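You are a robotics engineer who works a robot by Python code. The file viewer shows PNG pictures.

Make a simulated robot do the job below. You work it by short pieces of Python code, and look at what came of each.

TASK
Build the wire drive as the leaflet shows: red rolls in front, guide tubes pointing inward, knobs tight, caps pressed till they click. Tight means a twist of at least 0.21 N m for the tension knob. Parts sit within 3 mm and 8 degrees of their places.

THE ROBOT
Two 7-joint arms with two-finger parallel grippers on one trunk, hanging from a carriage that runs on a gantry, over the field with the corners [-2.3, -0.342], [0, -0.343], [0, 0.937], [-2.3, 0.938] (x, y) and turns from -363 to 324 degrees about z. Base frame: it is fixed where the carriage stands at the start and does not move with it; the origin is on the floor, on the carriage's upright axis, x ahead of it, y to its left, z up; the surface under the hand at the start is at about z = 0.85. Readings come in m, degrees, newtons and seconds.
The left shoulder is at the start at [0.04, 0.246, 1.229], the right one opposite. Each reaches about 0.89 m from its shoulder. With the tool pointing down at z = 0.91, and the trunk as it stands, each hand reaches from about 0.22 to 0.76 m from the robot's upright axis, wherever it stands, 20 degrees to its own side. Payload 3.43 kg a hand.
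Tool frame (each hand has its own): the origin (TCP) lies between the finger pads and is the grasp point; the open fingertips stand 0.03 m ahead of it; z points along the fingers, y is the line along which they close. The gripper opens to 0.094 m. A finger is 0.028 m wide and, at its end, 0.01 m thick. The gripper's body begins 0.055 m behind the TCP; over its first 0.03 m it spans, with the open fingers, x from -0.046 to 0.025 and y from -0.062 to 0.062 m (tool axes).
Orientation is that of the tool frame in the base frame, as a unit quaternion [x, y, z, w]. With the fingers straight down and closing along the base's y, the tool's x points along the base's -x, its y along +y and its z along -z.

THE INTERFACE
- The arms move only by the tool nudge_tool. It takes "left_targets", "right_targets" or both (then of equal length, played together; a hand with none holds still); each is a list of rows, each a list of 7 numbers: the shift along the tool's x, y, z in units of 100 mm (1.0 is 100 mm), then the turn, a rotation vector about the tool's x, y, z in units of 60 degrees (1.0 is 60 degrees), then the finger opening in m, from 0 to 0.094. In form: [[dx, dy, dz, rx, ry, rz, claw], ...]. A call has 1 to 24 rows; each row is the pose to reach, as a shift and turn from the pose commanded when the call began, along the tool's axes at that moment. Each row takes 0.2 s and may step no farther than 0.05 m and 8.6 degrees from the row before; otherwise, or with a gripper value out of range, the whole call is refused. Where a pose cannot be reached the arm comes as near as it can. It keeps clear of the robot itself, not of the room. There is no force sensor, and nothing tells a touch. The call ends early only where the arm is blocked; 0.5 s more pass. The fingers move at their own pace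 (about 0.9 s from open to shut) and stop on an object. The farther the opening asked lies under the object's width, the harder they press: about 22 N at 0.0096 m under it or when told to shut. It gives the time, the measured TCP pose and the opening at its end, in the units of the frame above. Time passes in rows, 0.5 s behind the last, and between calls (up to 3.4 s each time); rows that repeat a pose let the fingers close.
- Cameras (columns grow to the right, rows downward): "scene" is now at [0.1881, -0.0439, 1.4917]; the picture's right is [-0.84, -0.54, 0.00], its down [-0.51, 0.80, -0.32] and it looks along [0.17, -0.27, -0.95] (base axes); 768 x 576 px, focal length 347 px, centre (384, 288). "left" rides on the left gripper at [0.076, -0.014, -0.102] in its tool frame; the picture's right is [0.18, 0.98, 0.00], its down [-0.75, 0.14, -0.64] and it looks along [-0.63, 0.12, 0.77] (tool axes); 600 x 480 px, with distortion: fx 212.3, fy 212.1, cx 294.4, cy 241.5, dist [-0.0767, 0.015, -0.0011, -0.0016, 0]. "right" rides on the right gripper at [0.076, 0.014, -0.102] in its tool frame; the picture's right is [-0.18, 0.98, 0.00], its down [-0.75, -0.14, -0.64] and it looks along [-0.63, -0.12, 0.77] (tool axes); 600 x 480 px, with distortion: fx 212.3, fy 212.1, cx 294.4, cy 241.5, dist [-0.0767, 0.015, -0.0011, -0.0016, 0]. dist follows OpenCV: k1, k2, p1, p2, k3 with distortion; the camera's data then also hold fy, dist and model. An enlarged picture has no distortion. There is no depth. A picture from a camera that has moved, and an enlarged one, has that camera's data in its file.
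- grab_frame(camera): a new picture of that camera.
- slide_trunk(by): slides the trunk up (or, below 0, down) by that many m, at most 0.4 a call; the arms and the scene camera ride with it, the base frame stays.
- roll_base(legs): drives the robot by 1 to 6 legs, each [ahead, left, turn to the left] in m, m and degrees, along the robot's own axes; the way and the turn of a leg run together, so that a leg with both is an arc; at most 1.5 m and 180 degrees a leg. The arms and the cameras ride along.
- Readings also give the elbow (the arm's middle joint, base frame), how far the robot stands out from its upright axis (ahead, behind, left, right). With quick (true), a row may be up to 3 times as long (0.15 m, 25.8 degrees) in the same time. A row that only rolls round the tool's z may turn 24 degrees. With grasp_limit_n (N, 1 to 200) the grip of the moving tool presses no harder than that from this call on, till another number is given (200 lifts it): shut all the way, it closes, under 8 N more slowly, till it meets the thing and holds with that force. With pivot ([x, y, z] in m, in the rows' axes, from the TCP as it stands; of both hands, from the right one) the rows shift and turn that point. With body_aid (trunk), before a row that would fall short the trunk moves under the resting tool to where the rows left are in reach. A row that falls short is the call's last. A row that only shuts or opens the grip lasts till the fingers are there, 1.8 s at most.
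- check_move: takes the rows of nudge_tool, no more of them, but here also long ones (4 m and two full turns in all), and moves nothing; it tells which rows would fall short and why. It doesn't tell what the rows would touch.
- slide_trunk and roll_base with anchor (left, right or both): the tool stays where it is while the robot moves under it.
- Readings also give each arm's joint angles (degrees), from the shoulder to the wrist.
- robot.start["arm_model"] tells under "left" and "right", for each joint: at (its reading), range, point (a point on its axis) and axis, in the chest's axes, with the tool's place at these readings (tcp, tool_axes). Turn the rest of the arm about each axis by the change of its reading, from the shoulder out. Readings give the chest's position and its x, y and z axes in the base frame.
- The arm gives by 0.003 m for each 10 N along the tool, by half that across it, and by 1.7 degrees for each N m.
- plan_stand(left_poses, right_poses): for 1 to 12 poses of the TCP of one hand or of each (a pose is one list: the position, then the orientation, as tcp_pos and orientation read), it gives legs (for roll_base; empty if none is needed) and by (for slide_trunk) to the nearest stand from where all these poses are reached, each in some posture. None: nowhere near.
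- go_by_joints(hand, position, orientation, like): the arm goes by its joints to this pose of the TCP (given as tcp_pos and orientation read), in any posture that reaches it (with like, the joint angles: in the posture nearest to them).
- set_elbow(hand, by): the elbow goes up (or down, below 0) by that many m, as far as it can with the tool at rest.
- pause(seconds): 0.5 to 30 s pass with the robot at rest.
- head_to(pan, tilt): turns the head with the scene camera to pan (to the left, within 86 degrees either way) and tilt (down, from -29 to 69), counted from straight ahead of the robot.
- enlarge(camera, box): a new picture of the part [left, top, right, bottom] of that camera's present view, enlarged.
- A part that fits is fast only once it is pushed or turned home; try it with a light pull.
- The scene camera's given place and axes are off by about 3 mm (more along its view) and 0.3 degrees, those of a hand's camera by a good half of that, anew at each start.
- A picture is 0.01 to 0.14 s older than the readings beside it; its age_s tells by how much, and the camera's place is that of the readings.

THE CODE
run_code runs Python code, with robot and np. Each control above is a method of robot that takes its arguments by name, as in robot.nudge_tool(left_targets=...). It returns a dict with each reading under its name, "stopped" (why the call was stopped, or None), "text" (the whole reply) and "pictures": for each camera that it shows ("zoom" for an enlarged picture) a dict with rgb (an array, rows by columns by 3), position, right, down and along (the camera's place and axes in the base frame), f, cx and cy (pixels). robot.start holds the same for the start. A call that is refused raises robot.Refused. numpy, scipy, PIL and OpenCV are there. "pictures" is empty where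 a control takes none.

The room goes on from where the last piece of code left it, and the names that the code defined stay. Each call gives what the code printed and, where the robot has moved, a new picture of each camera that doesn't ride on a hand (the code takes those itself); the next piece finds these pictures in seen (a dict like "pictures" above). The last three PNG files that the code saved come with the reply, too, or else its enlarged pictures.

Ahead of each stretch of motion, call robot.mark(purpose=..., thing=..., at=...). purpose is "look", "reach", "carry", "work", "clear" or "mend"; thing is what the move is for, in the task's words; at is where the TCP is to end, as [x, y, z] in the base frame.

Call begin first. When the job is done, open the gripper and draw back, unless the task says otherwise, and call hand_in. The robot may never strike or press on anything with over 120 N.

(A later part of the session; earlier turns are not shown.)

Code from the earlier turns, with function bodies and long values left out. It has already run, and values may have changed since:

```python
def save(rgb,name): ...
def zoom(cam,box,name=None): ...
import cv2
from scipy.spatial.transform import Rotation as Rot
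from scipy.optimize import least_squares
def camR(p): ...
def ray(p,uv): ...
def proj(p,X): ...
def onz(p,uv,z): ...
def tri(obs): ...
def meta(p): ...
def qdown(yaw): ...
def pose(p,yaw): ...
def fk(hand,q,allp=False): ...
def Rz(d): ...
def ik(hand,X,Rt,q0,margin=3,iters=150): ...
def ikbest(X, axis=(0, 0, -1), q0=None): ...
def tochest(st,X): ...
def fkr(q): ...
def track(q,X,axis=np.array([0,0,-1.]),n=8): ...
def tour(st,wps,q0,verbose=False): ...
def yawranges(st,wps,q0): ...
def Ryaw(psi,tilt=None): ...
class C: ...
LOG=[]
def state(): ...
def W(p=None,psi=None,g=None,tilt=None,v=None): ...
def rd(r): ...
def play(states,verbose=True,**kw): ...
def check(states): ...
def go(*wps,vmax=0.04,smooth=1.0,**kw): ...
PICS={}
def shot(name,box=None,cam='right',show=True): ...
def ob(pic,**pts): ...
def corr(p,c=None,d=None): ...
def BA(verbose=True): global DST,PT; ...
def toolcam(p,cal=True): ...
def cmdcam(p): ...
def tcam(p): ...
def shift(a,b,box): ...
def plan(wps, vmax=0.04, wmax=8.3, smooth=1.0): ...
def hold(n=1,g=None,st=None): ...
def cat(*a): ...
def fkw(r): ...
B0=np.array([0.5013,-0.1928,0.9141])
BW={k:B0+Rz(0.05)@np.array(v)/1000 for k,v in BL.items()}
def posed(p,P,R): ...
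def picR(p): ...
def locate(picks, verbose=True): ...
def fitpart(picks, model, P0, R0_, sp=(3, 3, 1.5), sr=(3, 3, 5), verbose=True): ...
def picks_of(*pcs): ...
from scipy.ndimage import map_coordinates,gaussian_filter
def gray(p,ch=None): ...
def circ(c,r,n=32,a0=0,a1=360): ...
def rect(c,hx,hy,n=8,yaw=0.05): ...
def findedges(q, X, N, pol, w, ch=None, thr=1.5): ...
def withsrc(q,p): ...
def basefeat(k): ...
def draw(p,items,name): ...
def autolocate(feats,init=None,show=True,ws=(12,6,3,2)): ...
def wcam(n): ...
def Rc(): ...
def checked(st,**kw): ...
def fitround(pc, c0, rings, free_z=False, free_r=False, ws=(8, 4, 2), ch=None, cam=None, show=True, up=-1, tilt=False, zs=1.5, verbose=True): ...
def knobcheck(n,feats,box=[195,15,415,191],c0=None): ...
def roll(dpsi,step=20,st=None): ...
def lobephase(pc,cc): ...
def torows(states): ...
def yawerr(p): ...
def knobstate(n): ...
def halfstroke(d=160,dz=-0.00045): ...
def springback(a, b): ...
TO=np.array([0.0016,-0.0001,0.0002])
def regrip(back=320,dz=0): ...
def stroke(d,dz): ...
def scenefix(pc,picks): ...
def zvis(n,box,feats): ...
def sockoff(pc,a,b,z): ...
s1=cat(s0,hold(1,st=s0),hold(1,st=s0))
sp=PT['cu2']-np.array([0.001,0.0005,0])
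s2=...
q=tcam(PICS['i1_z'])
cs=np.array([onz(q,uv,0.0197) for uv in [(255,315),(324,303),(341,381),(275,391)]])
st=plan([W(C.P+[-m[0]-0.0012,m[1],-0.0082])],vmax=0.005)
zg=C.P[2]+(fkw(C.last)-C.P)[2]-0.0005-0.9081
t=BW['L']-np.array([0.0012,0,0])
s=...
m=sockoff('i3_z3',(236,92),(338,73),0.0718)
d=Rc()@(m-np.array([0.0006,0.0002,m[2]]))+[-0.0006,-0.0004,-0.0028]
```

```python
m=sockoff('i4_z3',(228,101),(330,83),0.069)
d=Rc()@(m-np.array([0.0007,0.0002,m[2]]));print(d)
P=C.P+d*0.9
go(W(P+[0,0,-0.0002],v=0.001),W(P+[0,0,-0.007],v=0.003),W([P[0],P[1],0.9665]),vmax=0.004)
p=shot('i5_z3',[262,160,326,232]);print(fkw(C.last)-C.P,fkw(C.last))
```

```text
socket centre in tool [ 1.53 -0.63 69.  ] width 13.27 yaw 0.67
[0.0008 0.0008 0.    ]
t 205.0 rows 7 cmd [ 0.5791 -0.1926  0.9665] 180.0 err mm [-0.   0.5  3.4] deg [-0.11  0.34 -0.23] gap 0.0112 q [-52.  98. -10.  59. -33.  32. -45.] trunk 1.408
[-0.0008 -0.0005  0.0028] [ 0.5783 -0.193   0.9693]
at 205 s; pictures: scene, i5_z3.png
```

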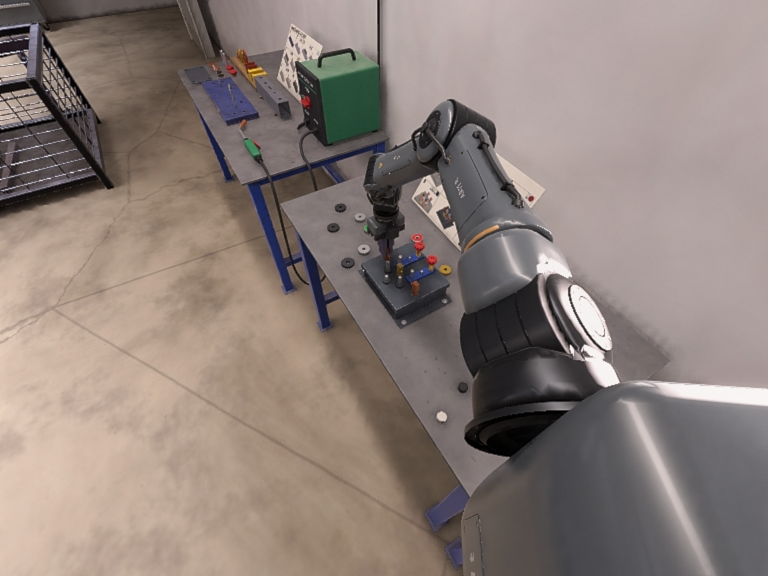

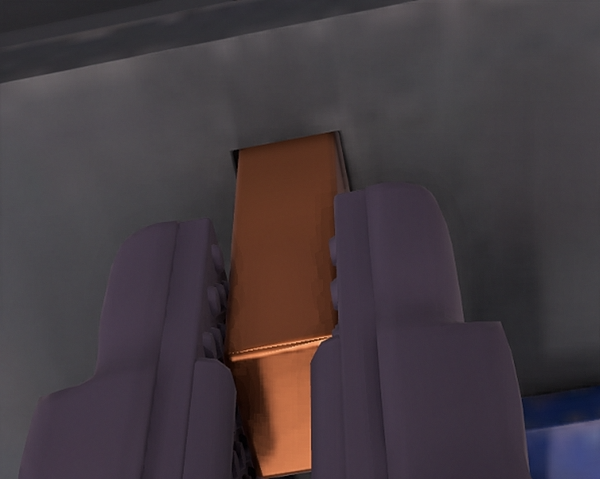

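```python
q=tcam(PICS['a1_f2'])
def onx(q,uv,x): d=ray(q,uv);return q['position']+d*(x-q['position'][0])/d[0]
for x in (0.012,0.014):
    print(x,[np.round(onx(q,uv,x)*1000,1).tolist() for uv in [(163,122),(270,113),(300,165),(336,254),(402,256),(440,330),(480,430)]])
q0=np.array(C.last['right_joint angles'])
wB=[(0.83,-0.16,1.08),(0.85,-0.2,1.0),(0.533,-0.214,1.005),(0.533,-0.214,0.96),(0.6,-0.2,1.0),(0.847,-0.138,0.95),(0.847,-0.138,0.887),(0.847,-0.138,0.95),(0.533,-0.17,1.005),(0.484,-0.357,1.02),(0.484,-0.357,0.887),(0.484,-0.357,1.02),(0.5,-0.148,1.02),(0.469,-0.17,1.005),(0.469,-0.214,0.96),(0.469,-0.214,1.005),(0.828,-0.316,0.95),(0.828,-0.316,0.89),(0.842,-0.244,0.89)]
for st in [(0,-0.2,78,1.38),(0,-0.17,72,1.37),(0,-0.17,72,1.35),(0,-0.14,70,1.35)]: print(st,tour(st,wB,q0))
yawranges((0,-0.17,74,1.36),wB,q0)
for z in (1.15,1.18,1.21): yawranges((0,-0.17,74,z),[(0.85,-0.2,0.9),(0.925,-0.208,0.887)],q0)
```

```text
0.012 [[12.0, 29.3, 33.3], [12.0, 38.9, 31.3], [12.0, 39.5, 20.5], [12.0, 39.1, 5.0], [12.0, 43.8, 3.1], [12.0, 43.8, -7.7], [12.0, 43.1, -20.0]]
0.014 [[14.0, 28.9, 29.2], [14.0, 38.2, 27.2], [14.0, 38.7, 16.7], [14.0, 38.4, 1.7], [14.0, 43.0, -0.1], [14.0, 43.0, -10.6], [14.0, 42.3, -22.5]]
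(0, -0.2, 78, 1.38) (np.float64(1.9), np.float64(0.1))
(0, -0.17, 72, 1.37) (np.float64(1.2), np.float64(0.1))
(0, -0.17, 72, 1.35) (np.float64(0.0), np.float64(8.4))
(0, -0.14, 70, 1.35) (np.float64(0.0), np.float64(5.3))
(0.83, -0.16, 1.08) [ -9. 114. -44.  71. -45.  38.] 0.0 psi range -19 325
(0.85, -0.2, 1.0) [-19. 102. -37.  58. -43.  36.] 0.0 psi range -26 318
(0.533, -0.214, 1.005) [ 14. 127. -81. 134. -22.  -4.] 0.0 psi range 0 344
(0.533, -0.214, 0.96) [ 13. 119. -83. 129. -20.  -9.] 0.0 psi range -1 343
(0.6, -0.2, 1.0) [ 15. 124. -76. 122. -26.   4.] 0.0 psi range -1 343
(0.847, -0.138, 0.95) [ 36.  75. -44.  28. -76.   0.] 0.0 psi range -60 284
(0.847, -0.138, 0.887) [ 50.  69. -92.  23. -58.  29.] 0.0 psi range -45 299
(0.847, -0.138, 0.95) [ 54.  80. -84.  38. -67.  18.] 0.0 psi range -46 298
(0.533, -0.17, 1.005) [ 35. 121. -81. 133. -43.  -6.] 0.0 psi range 4 348
(0.484, -0.357, 1.02) [  21.  138. -115.  136.   -3.   -2.] 0.0 psi range -26 318
(0.484, -0.357, 0.887) [   6.  106. -113.  121.   16.  -13.] 0.0 psi range -18 326
(0.484, -0.357, 1.02) [ -12.  129. -106.  136.   24.   -3.] 0.0 psi range -21 323
(0.5, -0.148, 1.02) [ -6. 130. -57. 140. -19.  -7.] 0.0 psi range 16 360
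(0.469, -0.17, 1.005) [ -4. 127. -63. 144. -18. -14.] 0.0 psi range 13 357
(0.469, -0.214, 0.96) [ -2. 119. -76. 139. -10. -19.] 0.0 psi range 2 346
(0.469, -0.214, 1.005) [  0. 129. -77. 144. -11. -14.] 0.0 psi range 3 347
(0.828, -0.316, 0.95) [  0. 101. -78.  62. -15.  39.] 0.0 psi range -15 329
(0.828, -0.316, 0.89) [ -1.  91. -75.  51. -18.  38.] 0.0 psi range -19 325
(0.842, -0.244, 0.89) [ 17.  82. -65.  39. -49.  30.] 0.0 psi range -42 302
(0.85, -0.2, 0.9) [ -6. 115. -50.  66. -44.  44.] 0.0 psi range -23 321
(0.925, -0.208, 0.887) [-49. 109. -31.  36. -19.  65.] 0.0 psi range -9 335
(0.85, -0.2, 0.9) [ -8. 112. -49.  65. -43.  42.] 0.0 psi range -23 321
(0.925, -0.208, 0.887) [-58. 108. -25.  35. -13.  64.] 0.0 psi range -4 340
(0.85, -0.2, 0.9) [-10. 108. -46.  63. -42.  40.] 0.0 psi range -23 321
(0.925, -0.208, 0.887) [-66. 106. -18.  32.  -3.  63.] 25.4 psi range 4 348
at 205 s; pictures: none, as the robot has not moved
```

```python
print(tour((0,-0.2,77,1.395),wB,q0))
robot.mark(purpose='clear',thing='second copper guide',at=[C.P[0],C.P[1],1.09])
s0=plan([W(C.P+[0,0,0.003],g=0.03)],smooth=0.01);s1=cat(s0,hold(1,st=s0),hold(1,st=s0))
s2=plan([W(C.P+[0,0,0.04],g=0.03,v=0.025),W(C.P+[0.01,0,0.125],g=0.056)]);s2[:2,7]=0.03
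checked(cat(s1,s2))
def chestpose(r):
    A=np.array(r['chest axes']).T;return np.array(r['chest position']),np.degrees(np.arctan2(A[1,0],A[0,0]))
def basemove(x,y,h):
    r0=C.last;x0,y0,_=r0['robot x, y, heading'];c0,h0=chestpose(r0);th=h-h0
    v=Rz(-h0-th/2)@np.array([x-x0,y-y0,0])/np.sinc(th/360)
    r=robot.roll_base(legs=[[float(v[0]),float(v[1]),float(th)]]);print(r['stopped'],r['robot x, y, heading'],r['chest position'],r['right_tcp_pos'])
    c1,h1=chestpose(r);Pn=c1+Rz(h1-h0)@(C.P-c0);Pn[2]=C.P[2]
    print('predicted',Pn,'fk',fkw(r));C.P=(Pn+np.array(r['right_tcp_pos'])+fkw(r))/3;C.P[2]=Pn[2];C.psi+=h1-h0;C.last=r;LOG.append(None);return r
robot.mark(purpose='reach',thing='black gear',at=[0.925,-0.208,0.887])
r=basemove(-0.001,-0.2,77);print(r['text']);print(C.P,C.psi)
```

```text
(np.float64(3.8), np.float64(0.2))
t 207.0 rows 8 cmd [ 0.5891 -0.1926  1.0915] 180.0 err mm [-0.4 -0.7  1.2] deg [0.   0.23 0.23] gap 0.0565 q [-13. 111. -47.  68. -36.  39. -43.] trunk 1.4107
None [-0.0001, -0.2009, 76.6] [0.0005, -0.2019, 1.4108] [0.8368, -0.1807, 1.0921]
predicted [ 0.8357 -0.1806  1.0915] fk [ 0.8365 -0.1812  1.0916]
time: 209.5
left_tcp_pos: [-0.2389, 0.4101, 1.4272]
left_orientation: [-0.62, 0.784, 0.001, 0.0]
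left_finger_gap: 0.0939
left_joint angles: [138.9, -7.1, 127.6, 70.7, 83.9, 54.5, -139.6]
left_elbow: [-0.1586, 0.1187, 1.6544]
right_tcp_pos: [0.8368, -0.1807, 1.0921]
right_orientation: [0.982, 0.19, -0.001, 0.001]
right_finger_gap: 0.0565
right_joint angles: [-13.4, 111.0, -47.0, 68.5, -35.6, 38.9, -43.5]
right_elbow: [0.5747, -0.2516, 1.5053]
trunk travel left (down, up): [-0.564, 0.217]
robot x, y, heading: [-0.0001, -0.2009, 76.6]
stands out: [0.595, 0.094, 0.479, 0.907]
chest position: [0.0005, -0.2019, 1.4108]
chest axes: [[0.2319, 0.9727, -0.0001], [-0.9727, 0.2319, -0.0001], [-0.0001, 0.0001, 1.0]]
head pan, tilt: [-85.9, 52.0]
[ 0.8363 -0.1808  1.0915] 201.67594232026505
at 210 s; pictures: scene
```

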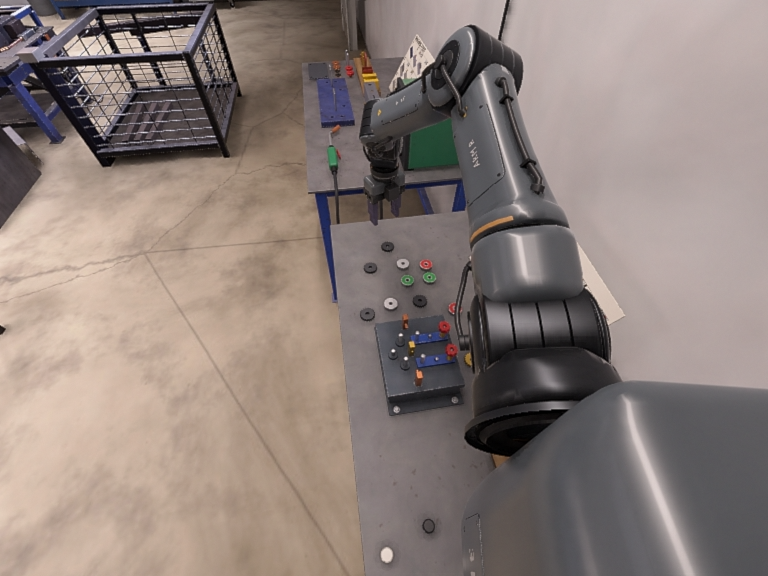

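```python
p=shot('j0_full');s=shot('s_a',[355,300,483,396],cam='scene')
print(robot.plan_stand(right_poses=[pose([0.90,-0.208,0.887],180)])['text'],robot.plan_stand(right_poses=[pose([0.915,-0.208,0.887],180)])['text'])
```

```text
legs: []
by: -0.3 legs: []
by: -0.3
at 210 s; pictures: scene, j0_full.png, s_a.png
```

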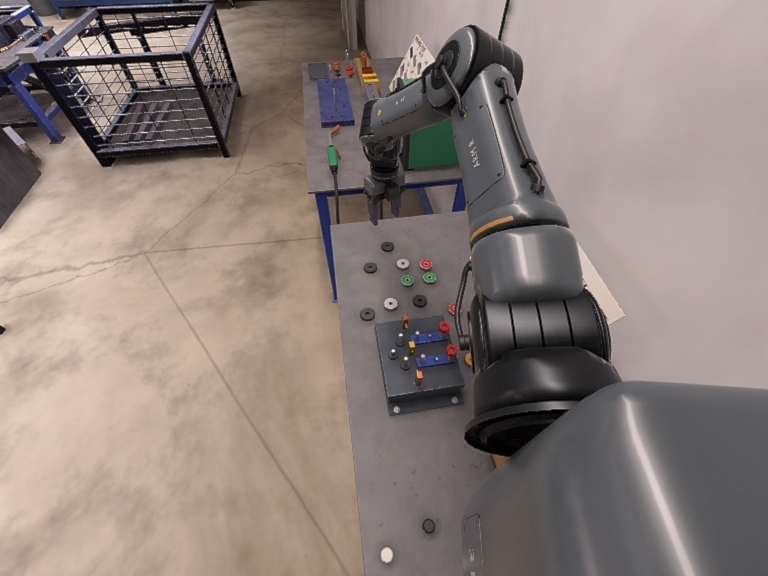

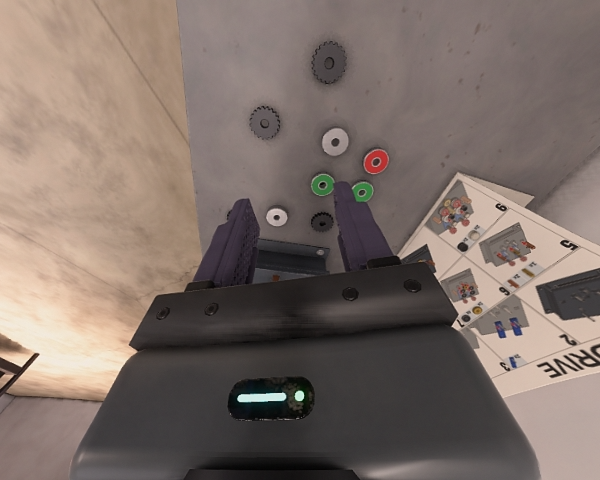

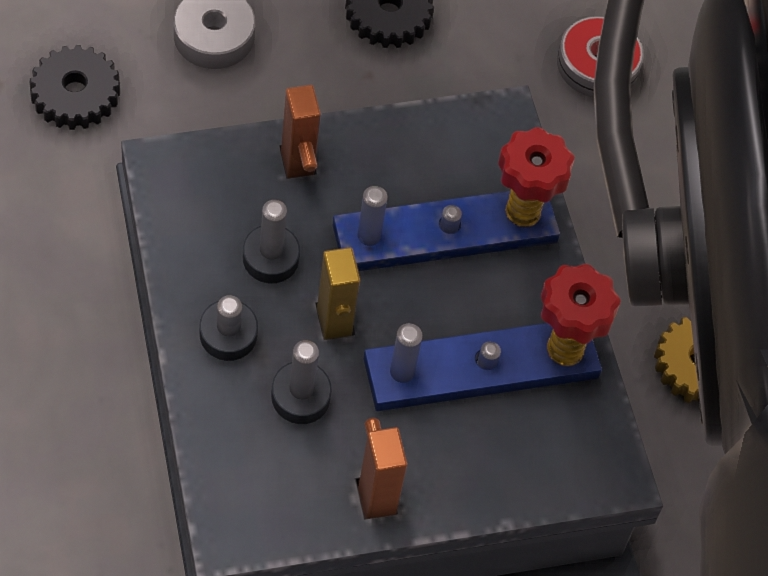

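```python
p=shot('j0_z1',[280,25,380,105]);p=shot('j0_z2',[240,95,400,205])
q=cmdcam(PICS['j0_full'])
for n,uv,z in [('g4',(329,63),0.862),('g3',(264,123),0.862),('grey2',(335,141),0.866),('red1',(376,161),0.866),('g2',(322,222),0.862),('grey1',(277,216),0.866)]: print(n,onz(q,uv,z),PT[n])
```

```text
g4 [ 0.9317 -0.2074  0.862 ] [ 0.9316 -0.2084  0.8617]
g3 [ 0.8475 -0.1357  0.862 ] [ 0.8471 -0.1376  0.8617]
grey2 [ 0.8438 -0.2411  0.866 ] [ 0.8424 -0.2436  0.8662]
red1 [ 0.8284 -0.3133  0.866 ] [ 0.8278 -0.3157  0.8656]
g2 [ 0.697  -0.2618  0.862 ] [ 0.6937 -0.2654  0.861 ]
grey1 [ 0.6972 -0.1754  0.866 ] [ 0.6937 -0.1768  0.8656]
at 210 s; pictures: j0_z1.png, j0_z2.png
```

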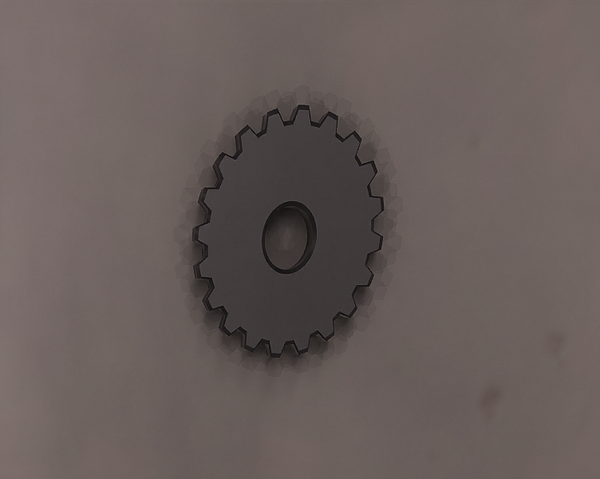

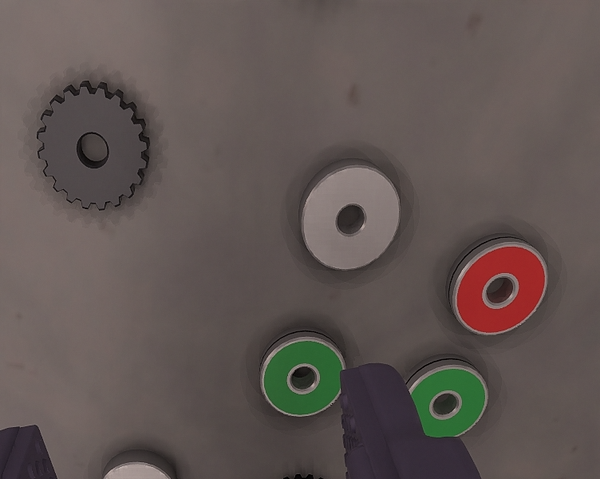

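```python
def ortho(q,rgb,c,half=0.03,s=10000,gain=1.0):
    n=int(2*half*s);g=(np.arange(n)-n/2+0.5)/s
    X=np.stack(np.broadcast_arrays(c[0]+g[None,:],c[1]-g[:,None],c[2]),-1)
    u=proj(q,X.reshape(-1,3)).reshape(n,n,2).astype(np.float32)
    return np.clip(cv2.remap(rgb.astype(np.uint8),u[...,0],u[...,1],cv2.INTER_CUBIC).astype(float)*gain,0,255).astype(np.uint8)
q=cmdcam(PICS['j0_z1']);c=onz(q,(288.5,238),0.862);print(c)
im=ortho(q,PICS['j0_z1']['rgb'],c,gain=2.2)
for r_ in (6,6.5,19,20,22.5): cv2.circle(im,(300,300),int(r_*10),(0,255,0),1)
q=cmdcam(PICS['j0_z2']);c2=onz(q,(351,219),0.866);im2=ortho(q,PICS['j0_z2']['rgb'],c2,gain=1.5)
for r_ in (6,21): cv2.circle(im2,(300,300),int(r_*10),(0,255,0),1)
save(np.hstack([im,im2]),'or.png')
print(robot.check_move(right_targets=torows(plan([W([0.92,-0.2074,1.16],180)])))['text'])
for z in (1.15,1.12): 
    for x in (0.918,0.925): yawranges((0.0005,-0.2019,76.6,z),[(0.85,-0.2,z-0.28),(x,-0.2074,0.887)],np.array(C.last['right_joint angles']))
```

```text
[ 0.9315 -0.2077  0.862 ]
every row is in reach
(0.85, -0.2, 0.8699999999999999) [ -9. 114. -52.  67. -37.  43.] 0.0 psi range -16 328
(0.918, -0.2074, 0.887) [-42. 109. -35.  40. -25.  62.] 0.0 psi range -12 332
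(0.85, -0.2, 0.8699999999999999) [ -9. 114. -52.  67. -37.  43.] 0.0 psi range -16 328
(0.925, -0.2074, 0.887) [-46. 109. -33.  37. -20.  65.] 0.0 psi range -8 336
(0.85, -0.2, 0.8400000000000001) [ -9. 114. -52.  67. -37.  43.] 0.0 psi range -16 328
(0.918, -0.2074, 0.887) [-36. 111. -39.  40. -29.  64.] 0.0 psi range -15 329
(0.85, -0.2, 0.8400000000000001) [ -9. 114. -52.  67. -37.  43.] 0.0 psi range -16 328
(0.925, -0.2074, 0.887) [-41. 111. -38.  37. -24.  67.] 0.0 psi range -11 333
at 210 s; pictures: scene, or.png
```

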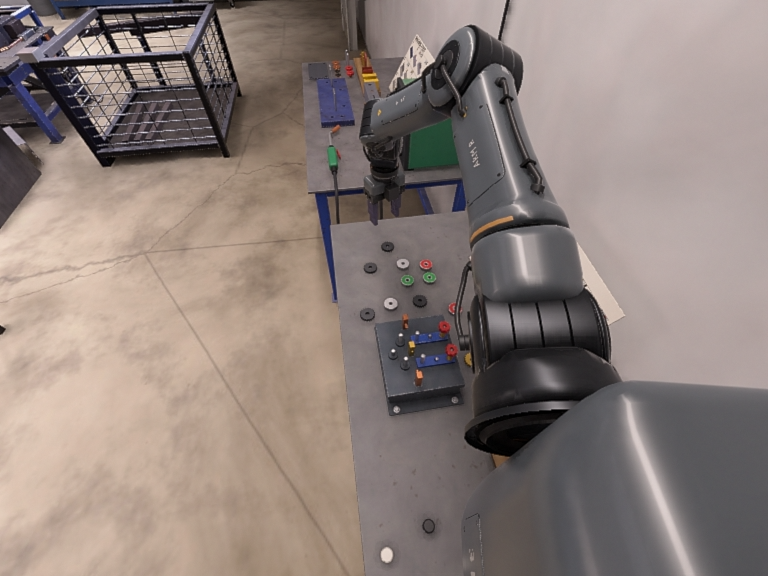

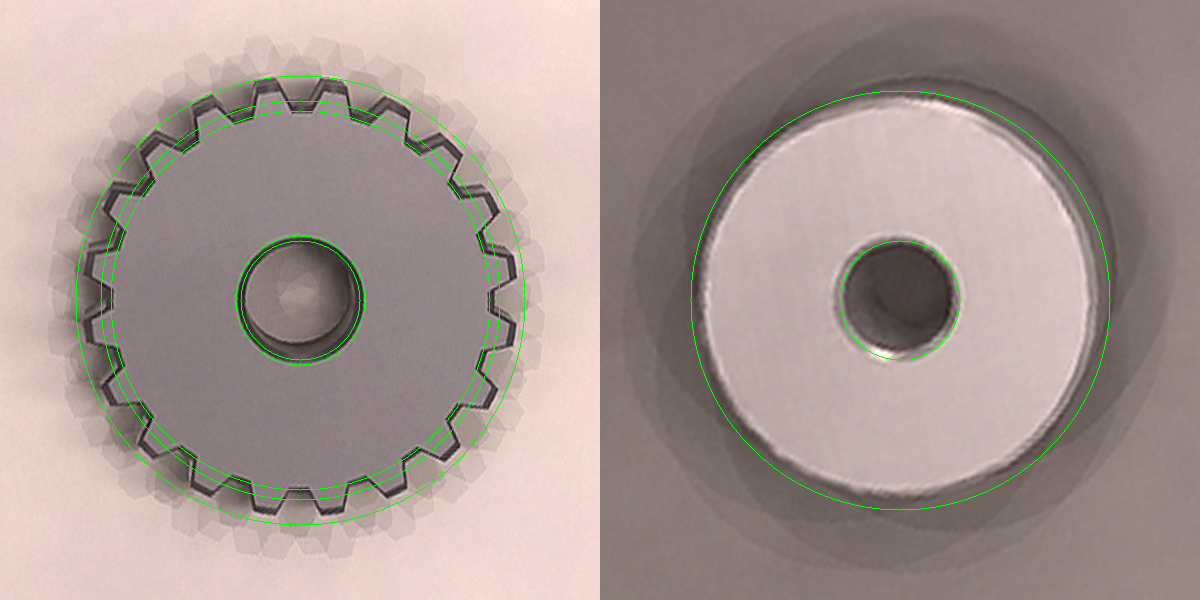

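```python
def trunk(by,anchor=None):
    r0=C.last
    r=robot.slide_trunk(by=by,**({'anchor':anchor} if anchor else {}));p,R=rd(r)
    dz=r['chest position'][2]-r0['chest position'][2]
    pred=C.P+([0,0,0] if anchor else [0,0,dz]);print(r['stopped'],'chest',r['chest position'],'pred',pred,'read',p,'fk',fkw(r),'q',r['right_joint angles'],'rot',np.degrees(Rot.from_matrix(R@Rc().T).as_rotvec()))
    m=(p+fkw(r))/2
    C.P=np.where(np.abs(m-pred)>0.0015,m,pred);C.last=r;LOG.append(None);return r
trunk(-0.26,'right')
s=plan([W([0.91,-0.2077,0.96],180),W([0.924,-0.2077,0.93]),W([0.924,-0.2077,0.897],v=0.012)])
print(check(cat(s,plan([W([0.924,-0.2077,0.886],180)])[-1:])))
```

```text
None chest [0.0011, -0.2027, 1.1525] pred [ 0.8363 -0.1808  1.0915] read [ 0.8368 -0.1815  1.0924] fk [ 0.8376 -0.1816  1.0938] q [-8.8, 136.3, -53.8, 66.7, -42.9, 65.5, -49.0] rot [-0.1341  0.091   0.2249]
every row is in reach
at 214 s; pictures: scene
```

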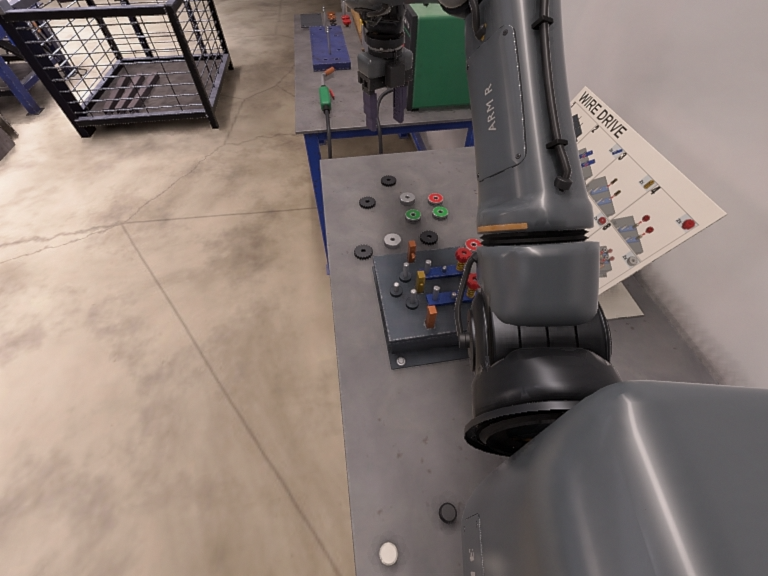

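```python
C.P[2]=1.0924;C.psi+=0.15
s=plan([W([0.91,-0.2077,0.96],180),W([0.924,-0.2077,0.93]),W([0.924,-0.2077,0.897],v=0.012)])
play(s)
p=shot('j1_z',[225,120,365,232]);print(fkw(C.last)-C.P)
```

```text
t 215.9 rows 9 cmd [ 0.924  -0.2077  0.897 ] 180.0 err mm [ 0.8 -2.3 -0.9] deg [-0.11  0.23 -0.23] gap 0.0565 q [-47. 109. -31.  36. -26.  65. -21.] trunk 1.1525
[ 0.0004 -0.0013 -0.0005]
at 216 s; pictures: scene, j1_z.png
```

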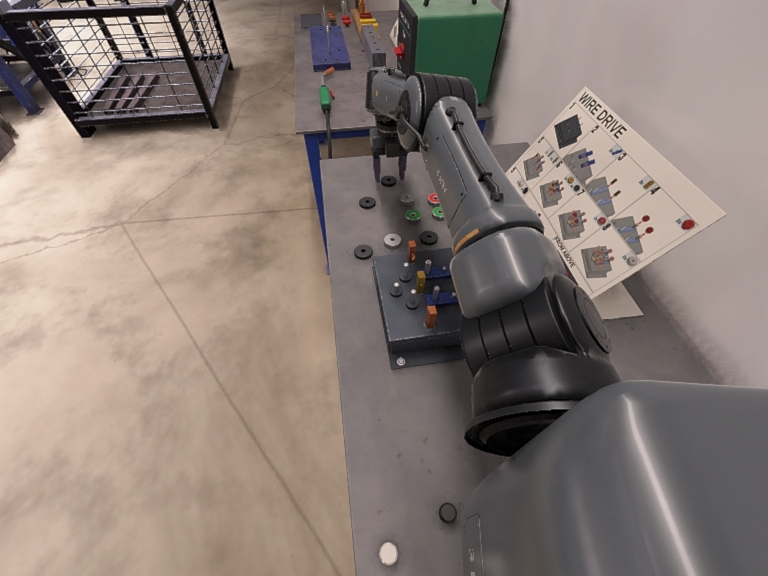

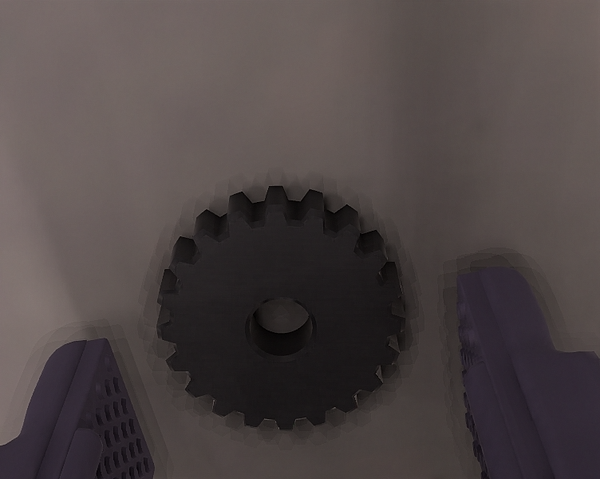

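```python
def gearoutline(nt,Rt,Rr,wt=0.00095,wr=0.0021):
    X=[];N=[]
    for i in range(nt):
        a=2*np.pi*i/nt;Rm=Rz(np.degrees(a))
        for sgn in (-1,1):
            p0=np.array([Rt-0.00003,sgn*wt,0]);p1=np.array([np.sqrt(Rr**2-wr**2),sgn*wr,0]);t=p0-p1;n=np.array([-t[1],t[0],0])*sgn;n/=np.linalg.norm(n)
            for f in (0.3,0.55,0.8): X.append(Rm@(p1+f*t));N.append(Rm@n)
        for yy in (-0.4,0,0.4): X.append(Rm@[Rt,yy*wt,0]);N.append(Rm@[1,0,0])
        X.append(Rz(np.degrees(a+np.pi/nt))@[Rr,0,0]);N.append(Rz(np.degrees(a+np.pi/nt))@[1,0,0])
    return np.array(X),np.array(N)
GK=dict(nt=20,Rt=0.022,Rr=0.0193,h=0.010);GY=dict(nt=18,Rt=0.0199,Rr=0.0172,h=0.010)
def fitgear(pc,c0,G=GK,ph0=None,cam=None,up=-1,arcs=((115,245,0.0006),(-40,40,0.0096)),free_z=1.0,ws=(6,3,2),pol=1,ch=None,show=True,freeR=False,gain=2.5):
    p=PICS[pc];q=withsrc(tcam(p) if cam is None else dict(cam),p);X0,N0=gearoutline(G['nt'],G['Rt'],G['Rr']);c0=np.array(c0,float);pitch=360/G['nt']
    def sel(ph):
        a=np.degrees(np.arctan2(X0[:,1],X0[:,0]))+ph;idx=[];dz=[]
        for a0,a1,d in arcs:
            i=np.where((a-a0)%360<(a1-a0))[0];idx+=list(i);dz+=[d]*len(i)
        return np.array(idx),np.array(dz)
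    def geo(x,idx,dz):
        Rm=Rz(x[3]);X=X0[idx]@Rm.T*(1+x[4]/100);X[:,2]=-up*dz;return c0+x[:3]/1000+X,N0[idx]@Rm.T
    g=gray(p,ch)
    def score(x):
        idx,dz=sel(x[3]);X,N=geo(x,idx,dz);a=proj(q,X+0.0004*N);b=proj(q,X-0.0004*N)
        d=map_coordinates(g,a.T[::-1],order=1,mode='nearest')-map_coordinates(g,b.T[::-1],order=1,mode='nearest')
        d=np.abs(d) if pol==0 else d*pol
        return np.mean(np.tanh(d/12))
    best=max(((score(x),tuple(x)) for x in (np.array([dx,dy,0,ph,0]) for dx in np.arange(-2.4,2.5,0.6) for dy in np.arange(-2.4,2.5,0.6) for ph in (np.arange(0,pitch,1.5) if ph0 is None else ph0+np.arange(-3,3.1,1.5)))))
    x=np.array(best[1])
    for w in ws:
        idx,dz=sel(x[3]);X,N=geo(x,idx,dz);e,n,ok=findedges(q,X,N,pol,w/2+1,ch,thr=0.8)
        def f(x): return np.r_[(((proj(q,geo(x,idx,dz)[0])-e)*n).sum(1)*0.5)[ok],x[2]/(free_z or 1e-3),x[4]/(2 if freeR else 1e-3)]
        o=least_squares(f,x,loss='cauchy',f_scale=0.5);x=o.x
    c=c0+x[:3]/1000;ph=(x[3]+pitch/2)%pitch-pitch/2
    print('gear centre',np.round(c*1000,2),'phase',round(ph,1),'scale%',round(x[4],2),'score',round(best[0],2),'med px',round(float(np.median(np.abs(o.fun[:-2]))*2),2))
    if show:
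        pp=dict(p);pp['rgb']=np.clip(p['rgb'].astype(float)*gain,0,255);draw(pp,[(proj(q,geo(x,idx,dz)[0]),(0,255,0)),(proj(q,circ(c,0.0063,24)[0]),(255,255,0))],'o_'+pc)
    return c,ph
cw,phw=fitgear('j0_z1',[0.9315,-0.2077,0.862],cam=cmdcam(PICS['j0_z1']),up=1,arcs=((170,350,0.0006),),free_z=0,freeR=True)
q=tcam(PICS['j1_z']);c0=onz(q,(282,327),0.0343)
c,ph=fitgear('j1_z',c0,free_z=0,freeR=True)
c,ph=fitgear('j1_z',c0,free_z=3)
```

```text
gear centre [ 931.51 -207.76  862.  ] phase 8.6 scale% -0.17 score 0.54 med px 0.69
gear centre [ 7.3  -1.07 34.3 ] phase 8.9 scale% -1.26 score 0.76 med px 0.53
gear centre [ 6.45 -1.27 35.97] phase 8.9 scale% -0.0 score 0.76 med px 0.5
at 216 s; pictures: o_j0_z1.png, o_j1_z.png
```

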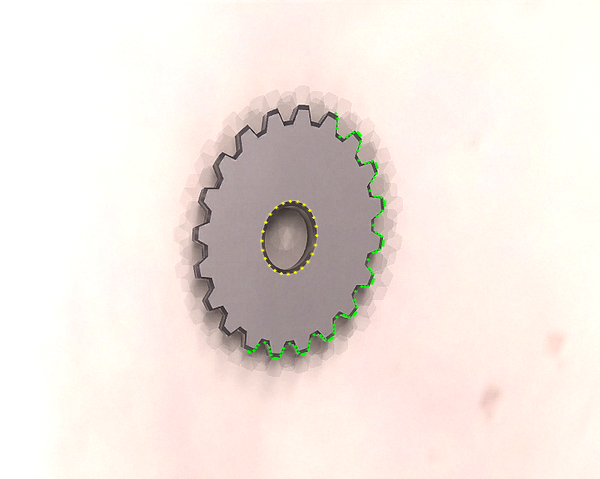

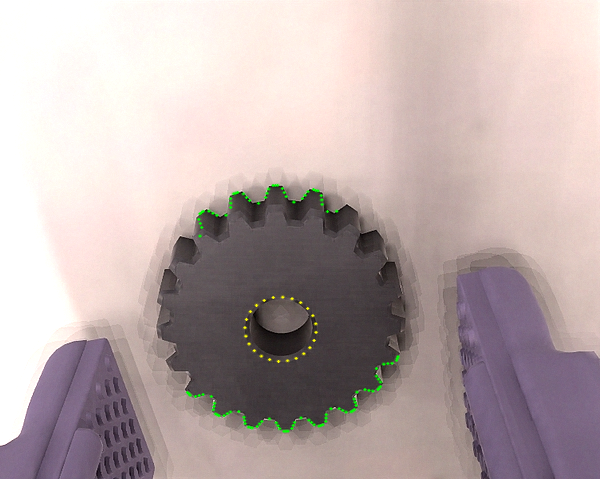

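```python
c1,_=fitgear('j1_z',c,ph0=9,arcs=((85,275,0.0007),),free_z=3,show=False)
c2,_=fitgear('j1_z',c+[0,0,0.009],ph0=9,arcs=((-70,70,0.0),),free_z=3,show=False)
for h in (0.008,0.009,0.010): fitgear('j1_z',c,ph0=9,arcs=((90,270,0.0007),(-65,65,h-0.0007)),free_z=3,show=False)
p=shot('j1_z2',[258,160,326,224],show=False);save(np.clip(p['rgb']*3.0,0,255),'j1_z2.png')
s=shot('s_a',[365,155,415,195],cam='scene')
```

```text
gear centre [ 6.88 -1.19 35.24] phase 8.8 scale% 0.0 score 0.84 med px 0.39
gear centre [ 6.7  -1.19 44.87] phase -9.0 scale% 0.0 score 0.82 med px 0.49
gear centre [ 7.68 -0.97 34.16] phase -8.9 scale% -0.0 score 0.65 med px 0.89
gear centre [ 7.19 -1.1  34.88] phase 9.0 scale% -0.0 score 0.73 med px 0.64
gear centre [ 6.75 -1.19 35.47] phase 8.9 scale% 0.0 score 0.84 med px 0.51
at 216 s; pictures: j1_z2.png, s_a.png
```

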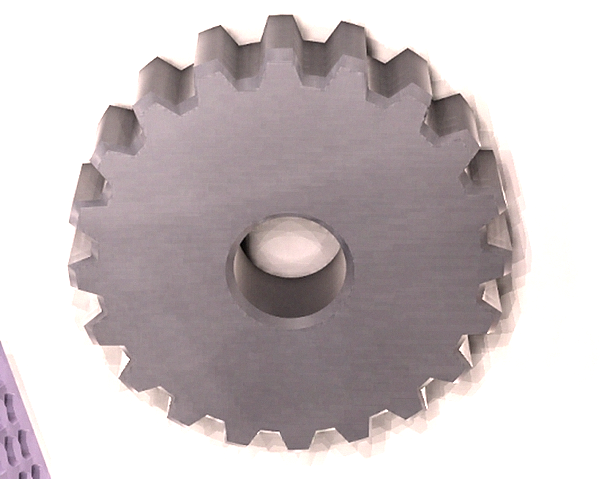

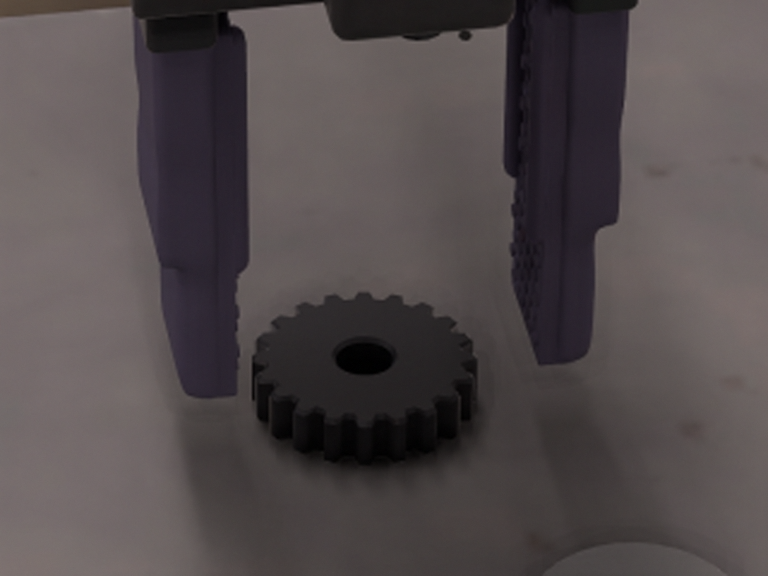

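```python
st=plan([W(C.P+[0.0025,0.0007,-0.0117])],vmax=0.005)
checked(cat(st,hold(1,0.0,st)))
p=shot('j2_z',[240,150,350,238],show=False);print(fkw(C.last)-C.P)
c,ph=fitgear('j2_z',[0.0045,0,0.0235],arcs=((135,235,0.0007),(-45,40,0.0093)),free_z=1)
```

```text
t 218.3 rows 5 cmd [ 0.9265 -0.207   0.8853] 180.0 err mm [-0.7 -0.8 -1.6] deg [-0.34  0.11 -0.11] gap 0.0389 q [-51. 108. -28.  34. -23.  66. -18.] trunk 1.1525
[ 0.0002 -0.0008 -0.0009]
gear centre [ 3.98 -0.07 23.07] phase -8.9 scale% 0.0 score 0.85 med px 0.82
at 218 s; pictures: scene, o_j2_z.png
```

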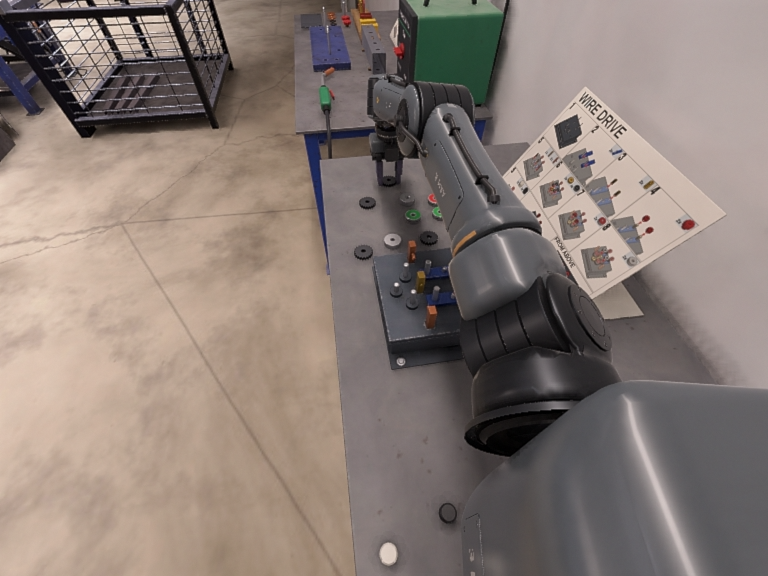

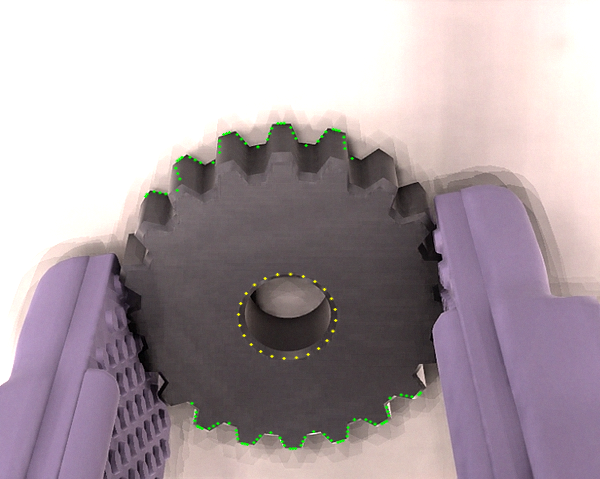

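```python
t=BW['pinL']
robot.mark(purpose='carry',thing='black gear',at=[t[0]-0.004,t[1],0.96])
trunk(0.25)
s=plan([W([0.62,t[1],1.03]),W([t[0]-0.004,t[1],1.012],v=0.03),W([t[0]-0.004,t[1],0.994],v=0.008)])
checked(s)
p=shot('j3_full');p=shot('j3_z',[240,150,350,238],show=False);print(fkw(C.last)-C.P)
c,ph=fitgear('j3_z',c,ph0=ph,arcs=((135,235,0.0007),(-45,40,0.0093)),free_z=0.5,pol=0)
```

```text
None chest [-0.001, -0.2027, 1.3986] pred [ 0.9265 -0.207   1.1314] read [ 0.9266 -0.2069  1.1348] fk [ 0.9249 -0.2072  1.1335] q [-50.4, 108.4, -29.3, 34.7, -22.1, 65.6, -17.4] rot [-0.2292  0.2292 -0.1146]
t 225.5 rows 15 cmd [ 0.5293 -0.2139  0.994 ] 180.0 err mm [-1.1 -0.3  2.6] deg [-0.34  0.23 -0.23] gap 0.0389 q [ 14. 118. -82. 130. -22. -10.  -5.] trunk 1.4003
[-0.0002 -0.0005  0.0011]
gear centre [ 4.21 -0.01 22.76] phase -8.8 scale% 0.0 score 0.89 med px 0.73
at 226 s; pictures: scene, j3_full.png, o_j3_z.png
```

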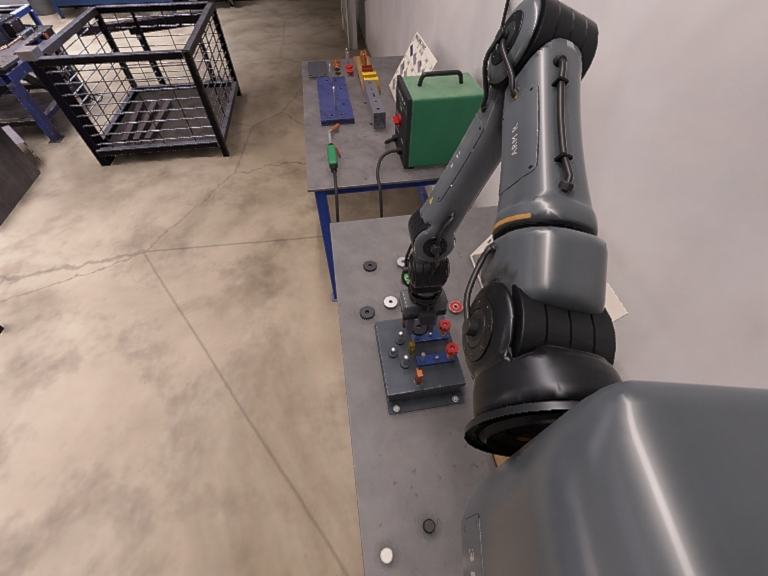

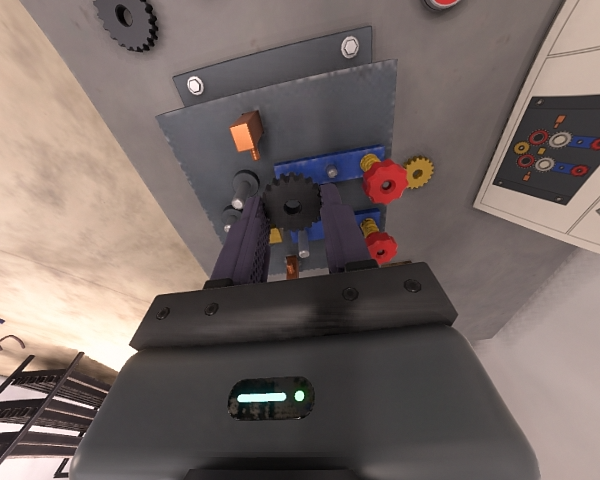

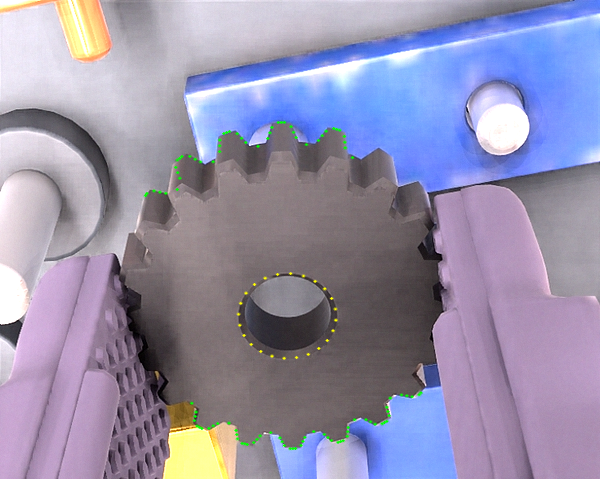

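```python
p=shot('j3_z2',[210,135,410,295]);p=shot('j3_z3',[150,20,410,200])
s=shot('s_a',[378,305,462,380],cam='scene')
```

```text
at 226 s; pictures: j3_z2.png, j3_z3.png, s_a.png
```

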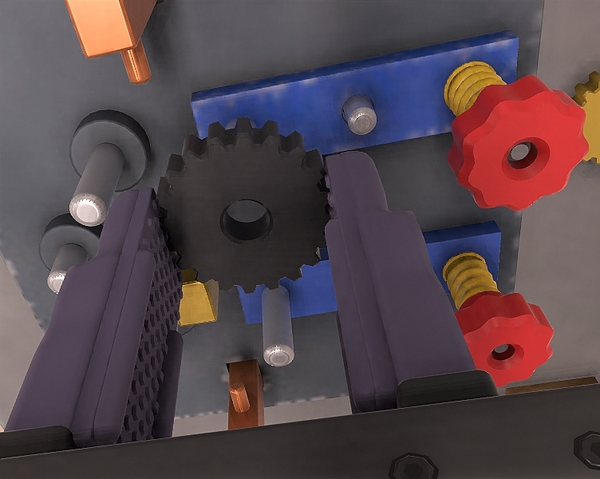

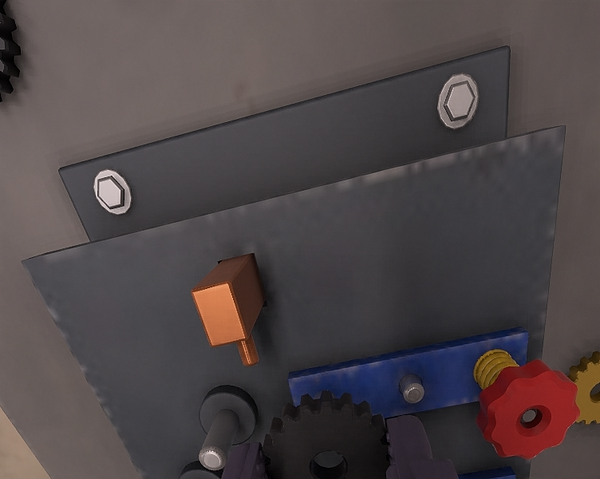

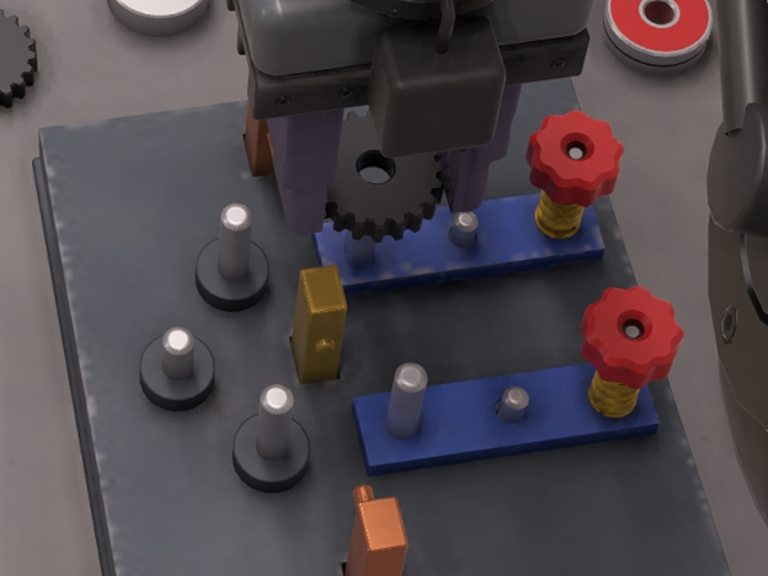

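```python
Pt,Rt=locate({'j3_z2':dict(shL=(88,212),mot=(58,284),pivL=(363,124),studL=(519,152)),'j3_z3':dict(shL=(212,461),pivL=(414,396),studL=(529,417))})
q=posed(PICS['j3_z3'],Pt,Rt)
for k,uv,z in [('dLF',(22,261),0.9141),('dLB',(566,126),0.9141),('pLF',(59,169),0.855),('pLB',(509,47),0.855),('bLF',(110,193),0.860),('bLB',(460,101),0.860),('armc1',(289,378),0.9211),('armc2',(528,332),0.9211)]:
    BW[k]=onz(q,uv,z);print(k,(BW[k]-B0)*1000)
q=posed(PICS['j3_z2'],Pt,Rt);print('pinR',(onz(q,(279,357),0.9548)-B0)*1000,[(onz(q,uv,0.9211)-B0)*1000 for uv in [(191,101),(519,38)]])
# pins from the last ψ=0 picture after the knobs were tight, and from the scene
Pg,Rg=autolocate({'g3_z2':['R','pivR','shR','mot'],'g3_z':['pivL','mot']},init=TO,show=False)
print('pinR g3',(onz(posed(PICS['g3_z'],Pg,Rg),(118,186),0.9548)-B0)*1000)
qs=scenefix('s_a',dict(shL=(236,214),shR=(277,398),mot=(178,340),pivL=(465,219),pivR=(516,396),studL=(576,153),studR=(633,331)))
print('pinR scene',(onz(qs,(411,374),0.9548)-B0)*1000)
print('gear',(Pt+Rt@c-B0)*1000)
```

```text
tool-cmd mm [-1.13 -0.86  0.86] rot vs cmd deg [-0.35  0.1  -0.16] res px [1.7 4.2 0.6 0.3 0.5 1.3 1.2]
dLF [100.0652  74.0993   0.    ]
dLB [  99.8926 -109.8276    0.    ]
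pLF [124.8114  73.7592 -59.1   ]
pLB [ 124.5397 -109.3487  -59.1   ]
bLF [113.2498  54.9781 -54.1   ]
bLB [113.2718 -90.2324 -54.1   ]
armc1 [44.0077 -8.8183  7.    ]
armc2 [  43.3729 -100.992     7.    ]
pinR [-30.9734 -20.6485  40.7   ] [array([43.9976, -8.4189,  7.    ]), array([  43.3244, -101.2277,    7.    ])]
tool-cmd mm [3.47 0.99 0.4 ] rot vs cmd [-0.39 -0.03  0.21] n 132 med px 0.59
pinR g3 [-31.4807 -20.5535  40.7   ]
scene shift px [-1.8161  0.3322] [[-0.5, -1.2], [-0.4, 1.1], [-0.4, 0.4], [-0.9, -0.3], [-0.3, 0.6], [1.3, -0.3], [1.3, -0.1]]
pinR scene [-30.8543 -20.5359  40.7   ]
gear [ 31.0535 -22.0766  57.9909]
at 226 s; pictures: none, as the robot has not moved
```

```python
BW['pinL']=B0+np.array([32.0,-21.6,40.7])/1000;BW['pinR']=B0+np.array([-31.1,-20.6,40.7])/1000
P=C.P+[0.0007,0.0003,0]
go(W(P+[0,0,-0.004],v=0.003),W(P+[0,0,-0.016],v=0.004),W(P+[0,0,-0.0375]),vmax=0.008)
p=shot('j4_z',[225,140,365,252],show=False);save(np.clip(p['rgb']*1.8,0,255),'j4_z.png');print(fkw(C.last)-C.P)
s=shot('s_a',[378,305,462,380],cam='scene')
```

```text
t 227.4 rows 8 cmd [ 0.53   -0.2136  0.9565] 180.0 err mm [-1.3 -1.1  1.6] deg [-0.11  0.34 -0.11] gap 0.0389 q [ 12. 111. -83. 125. -20. -12.  -6.] trunk 1.4003
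[-0.0003  0.0002  0.0008]
at 227 s; pictures: scene, j4_z.png, s_a.png
```

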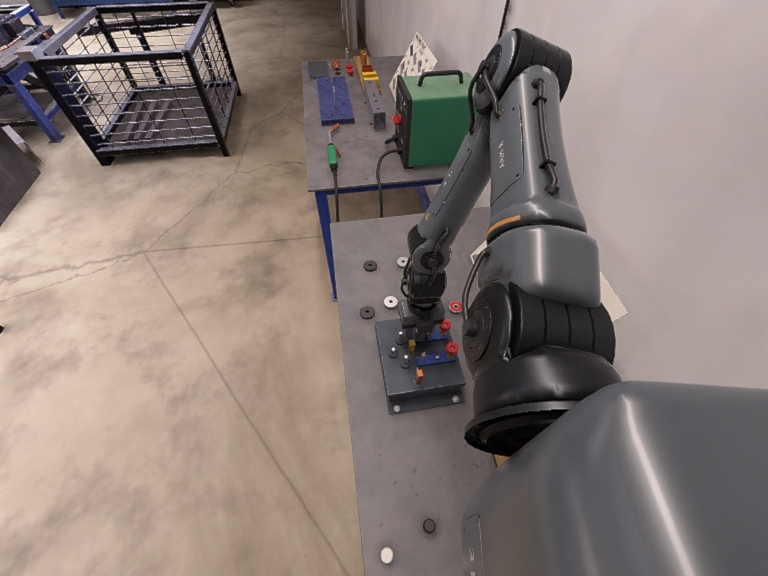

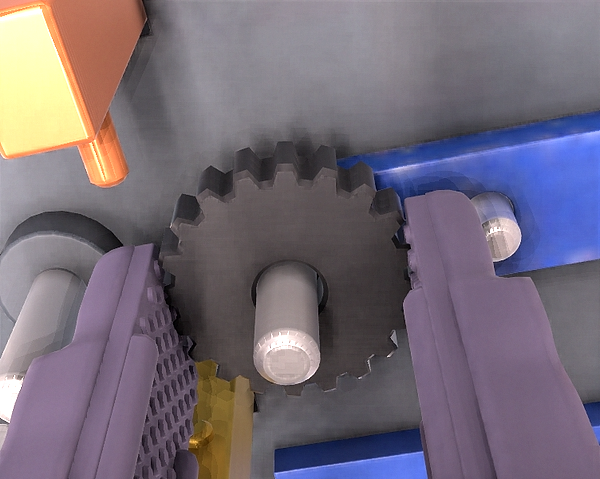

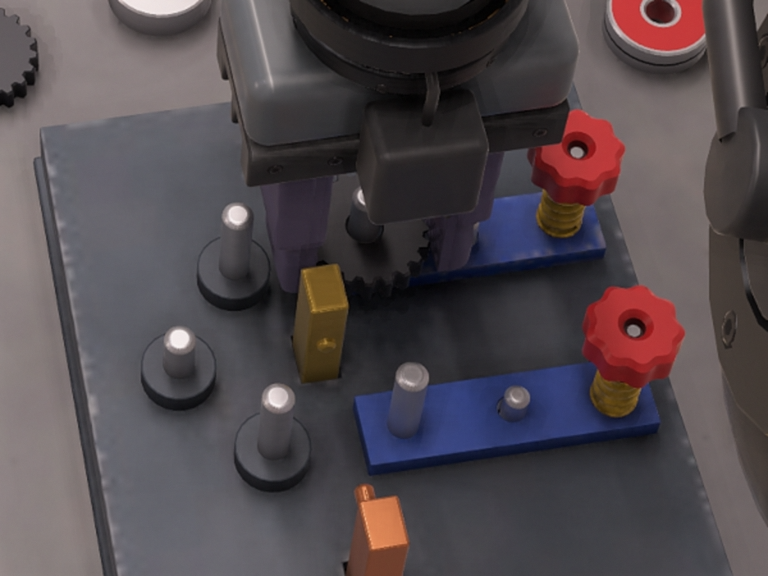

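```python
q=cmdcam(PICS['j0_z2']);g3,ph3=fitgear('j0_z2',onz(q,(93,150),0.862),cam=q,up=1,arcs=((100,260,0.0006),),free_z=0,show=False)
def wrap(a,p): return (a+p/2)%p-p/2
psi_pick=180+wrap(ph3-0,18);print(g3,ph3,psi_pick)
robot.mark(purpose='clear',thing='black gear',at=(C.P+[0,0,0.05]).tolist())
s0=hold(3,0.044);s0[:,2]+=[0.003,0.004,0.005]
C0=C.P.copy();C.P=C0+[0,0,0.005];C.g=0.044
s2=plan([W(C0+[0,0,0.05],v=0.02),W([0.80,-0.145,0.98],psi_pick,0.056),W([g3[0],g3[1]-0.0005,0.93]),W([g3[0],g3[1]-0.0005,0.897],v=0.012)]);C.P=C0
robot.mark(purpose='reach',thing='second black gear',at=[g3[0],g3[1],0.886])
s3=hold(1,st=s2);s3[:,2]=0.885
print(len(s2),check(cat(s0,s2,s3)))
```

```text
gear centre [ 846.59 -136.55  862.  ] phase -2.9 scale% 0.0 score 0.6 med px 0.54
[ 0.8466 -0.1366  0.862 ] -2.921507222034858 177.07849277796515
15 every row is in reach
at 227 s; pictures: scene
```

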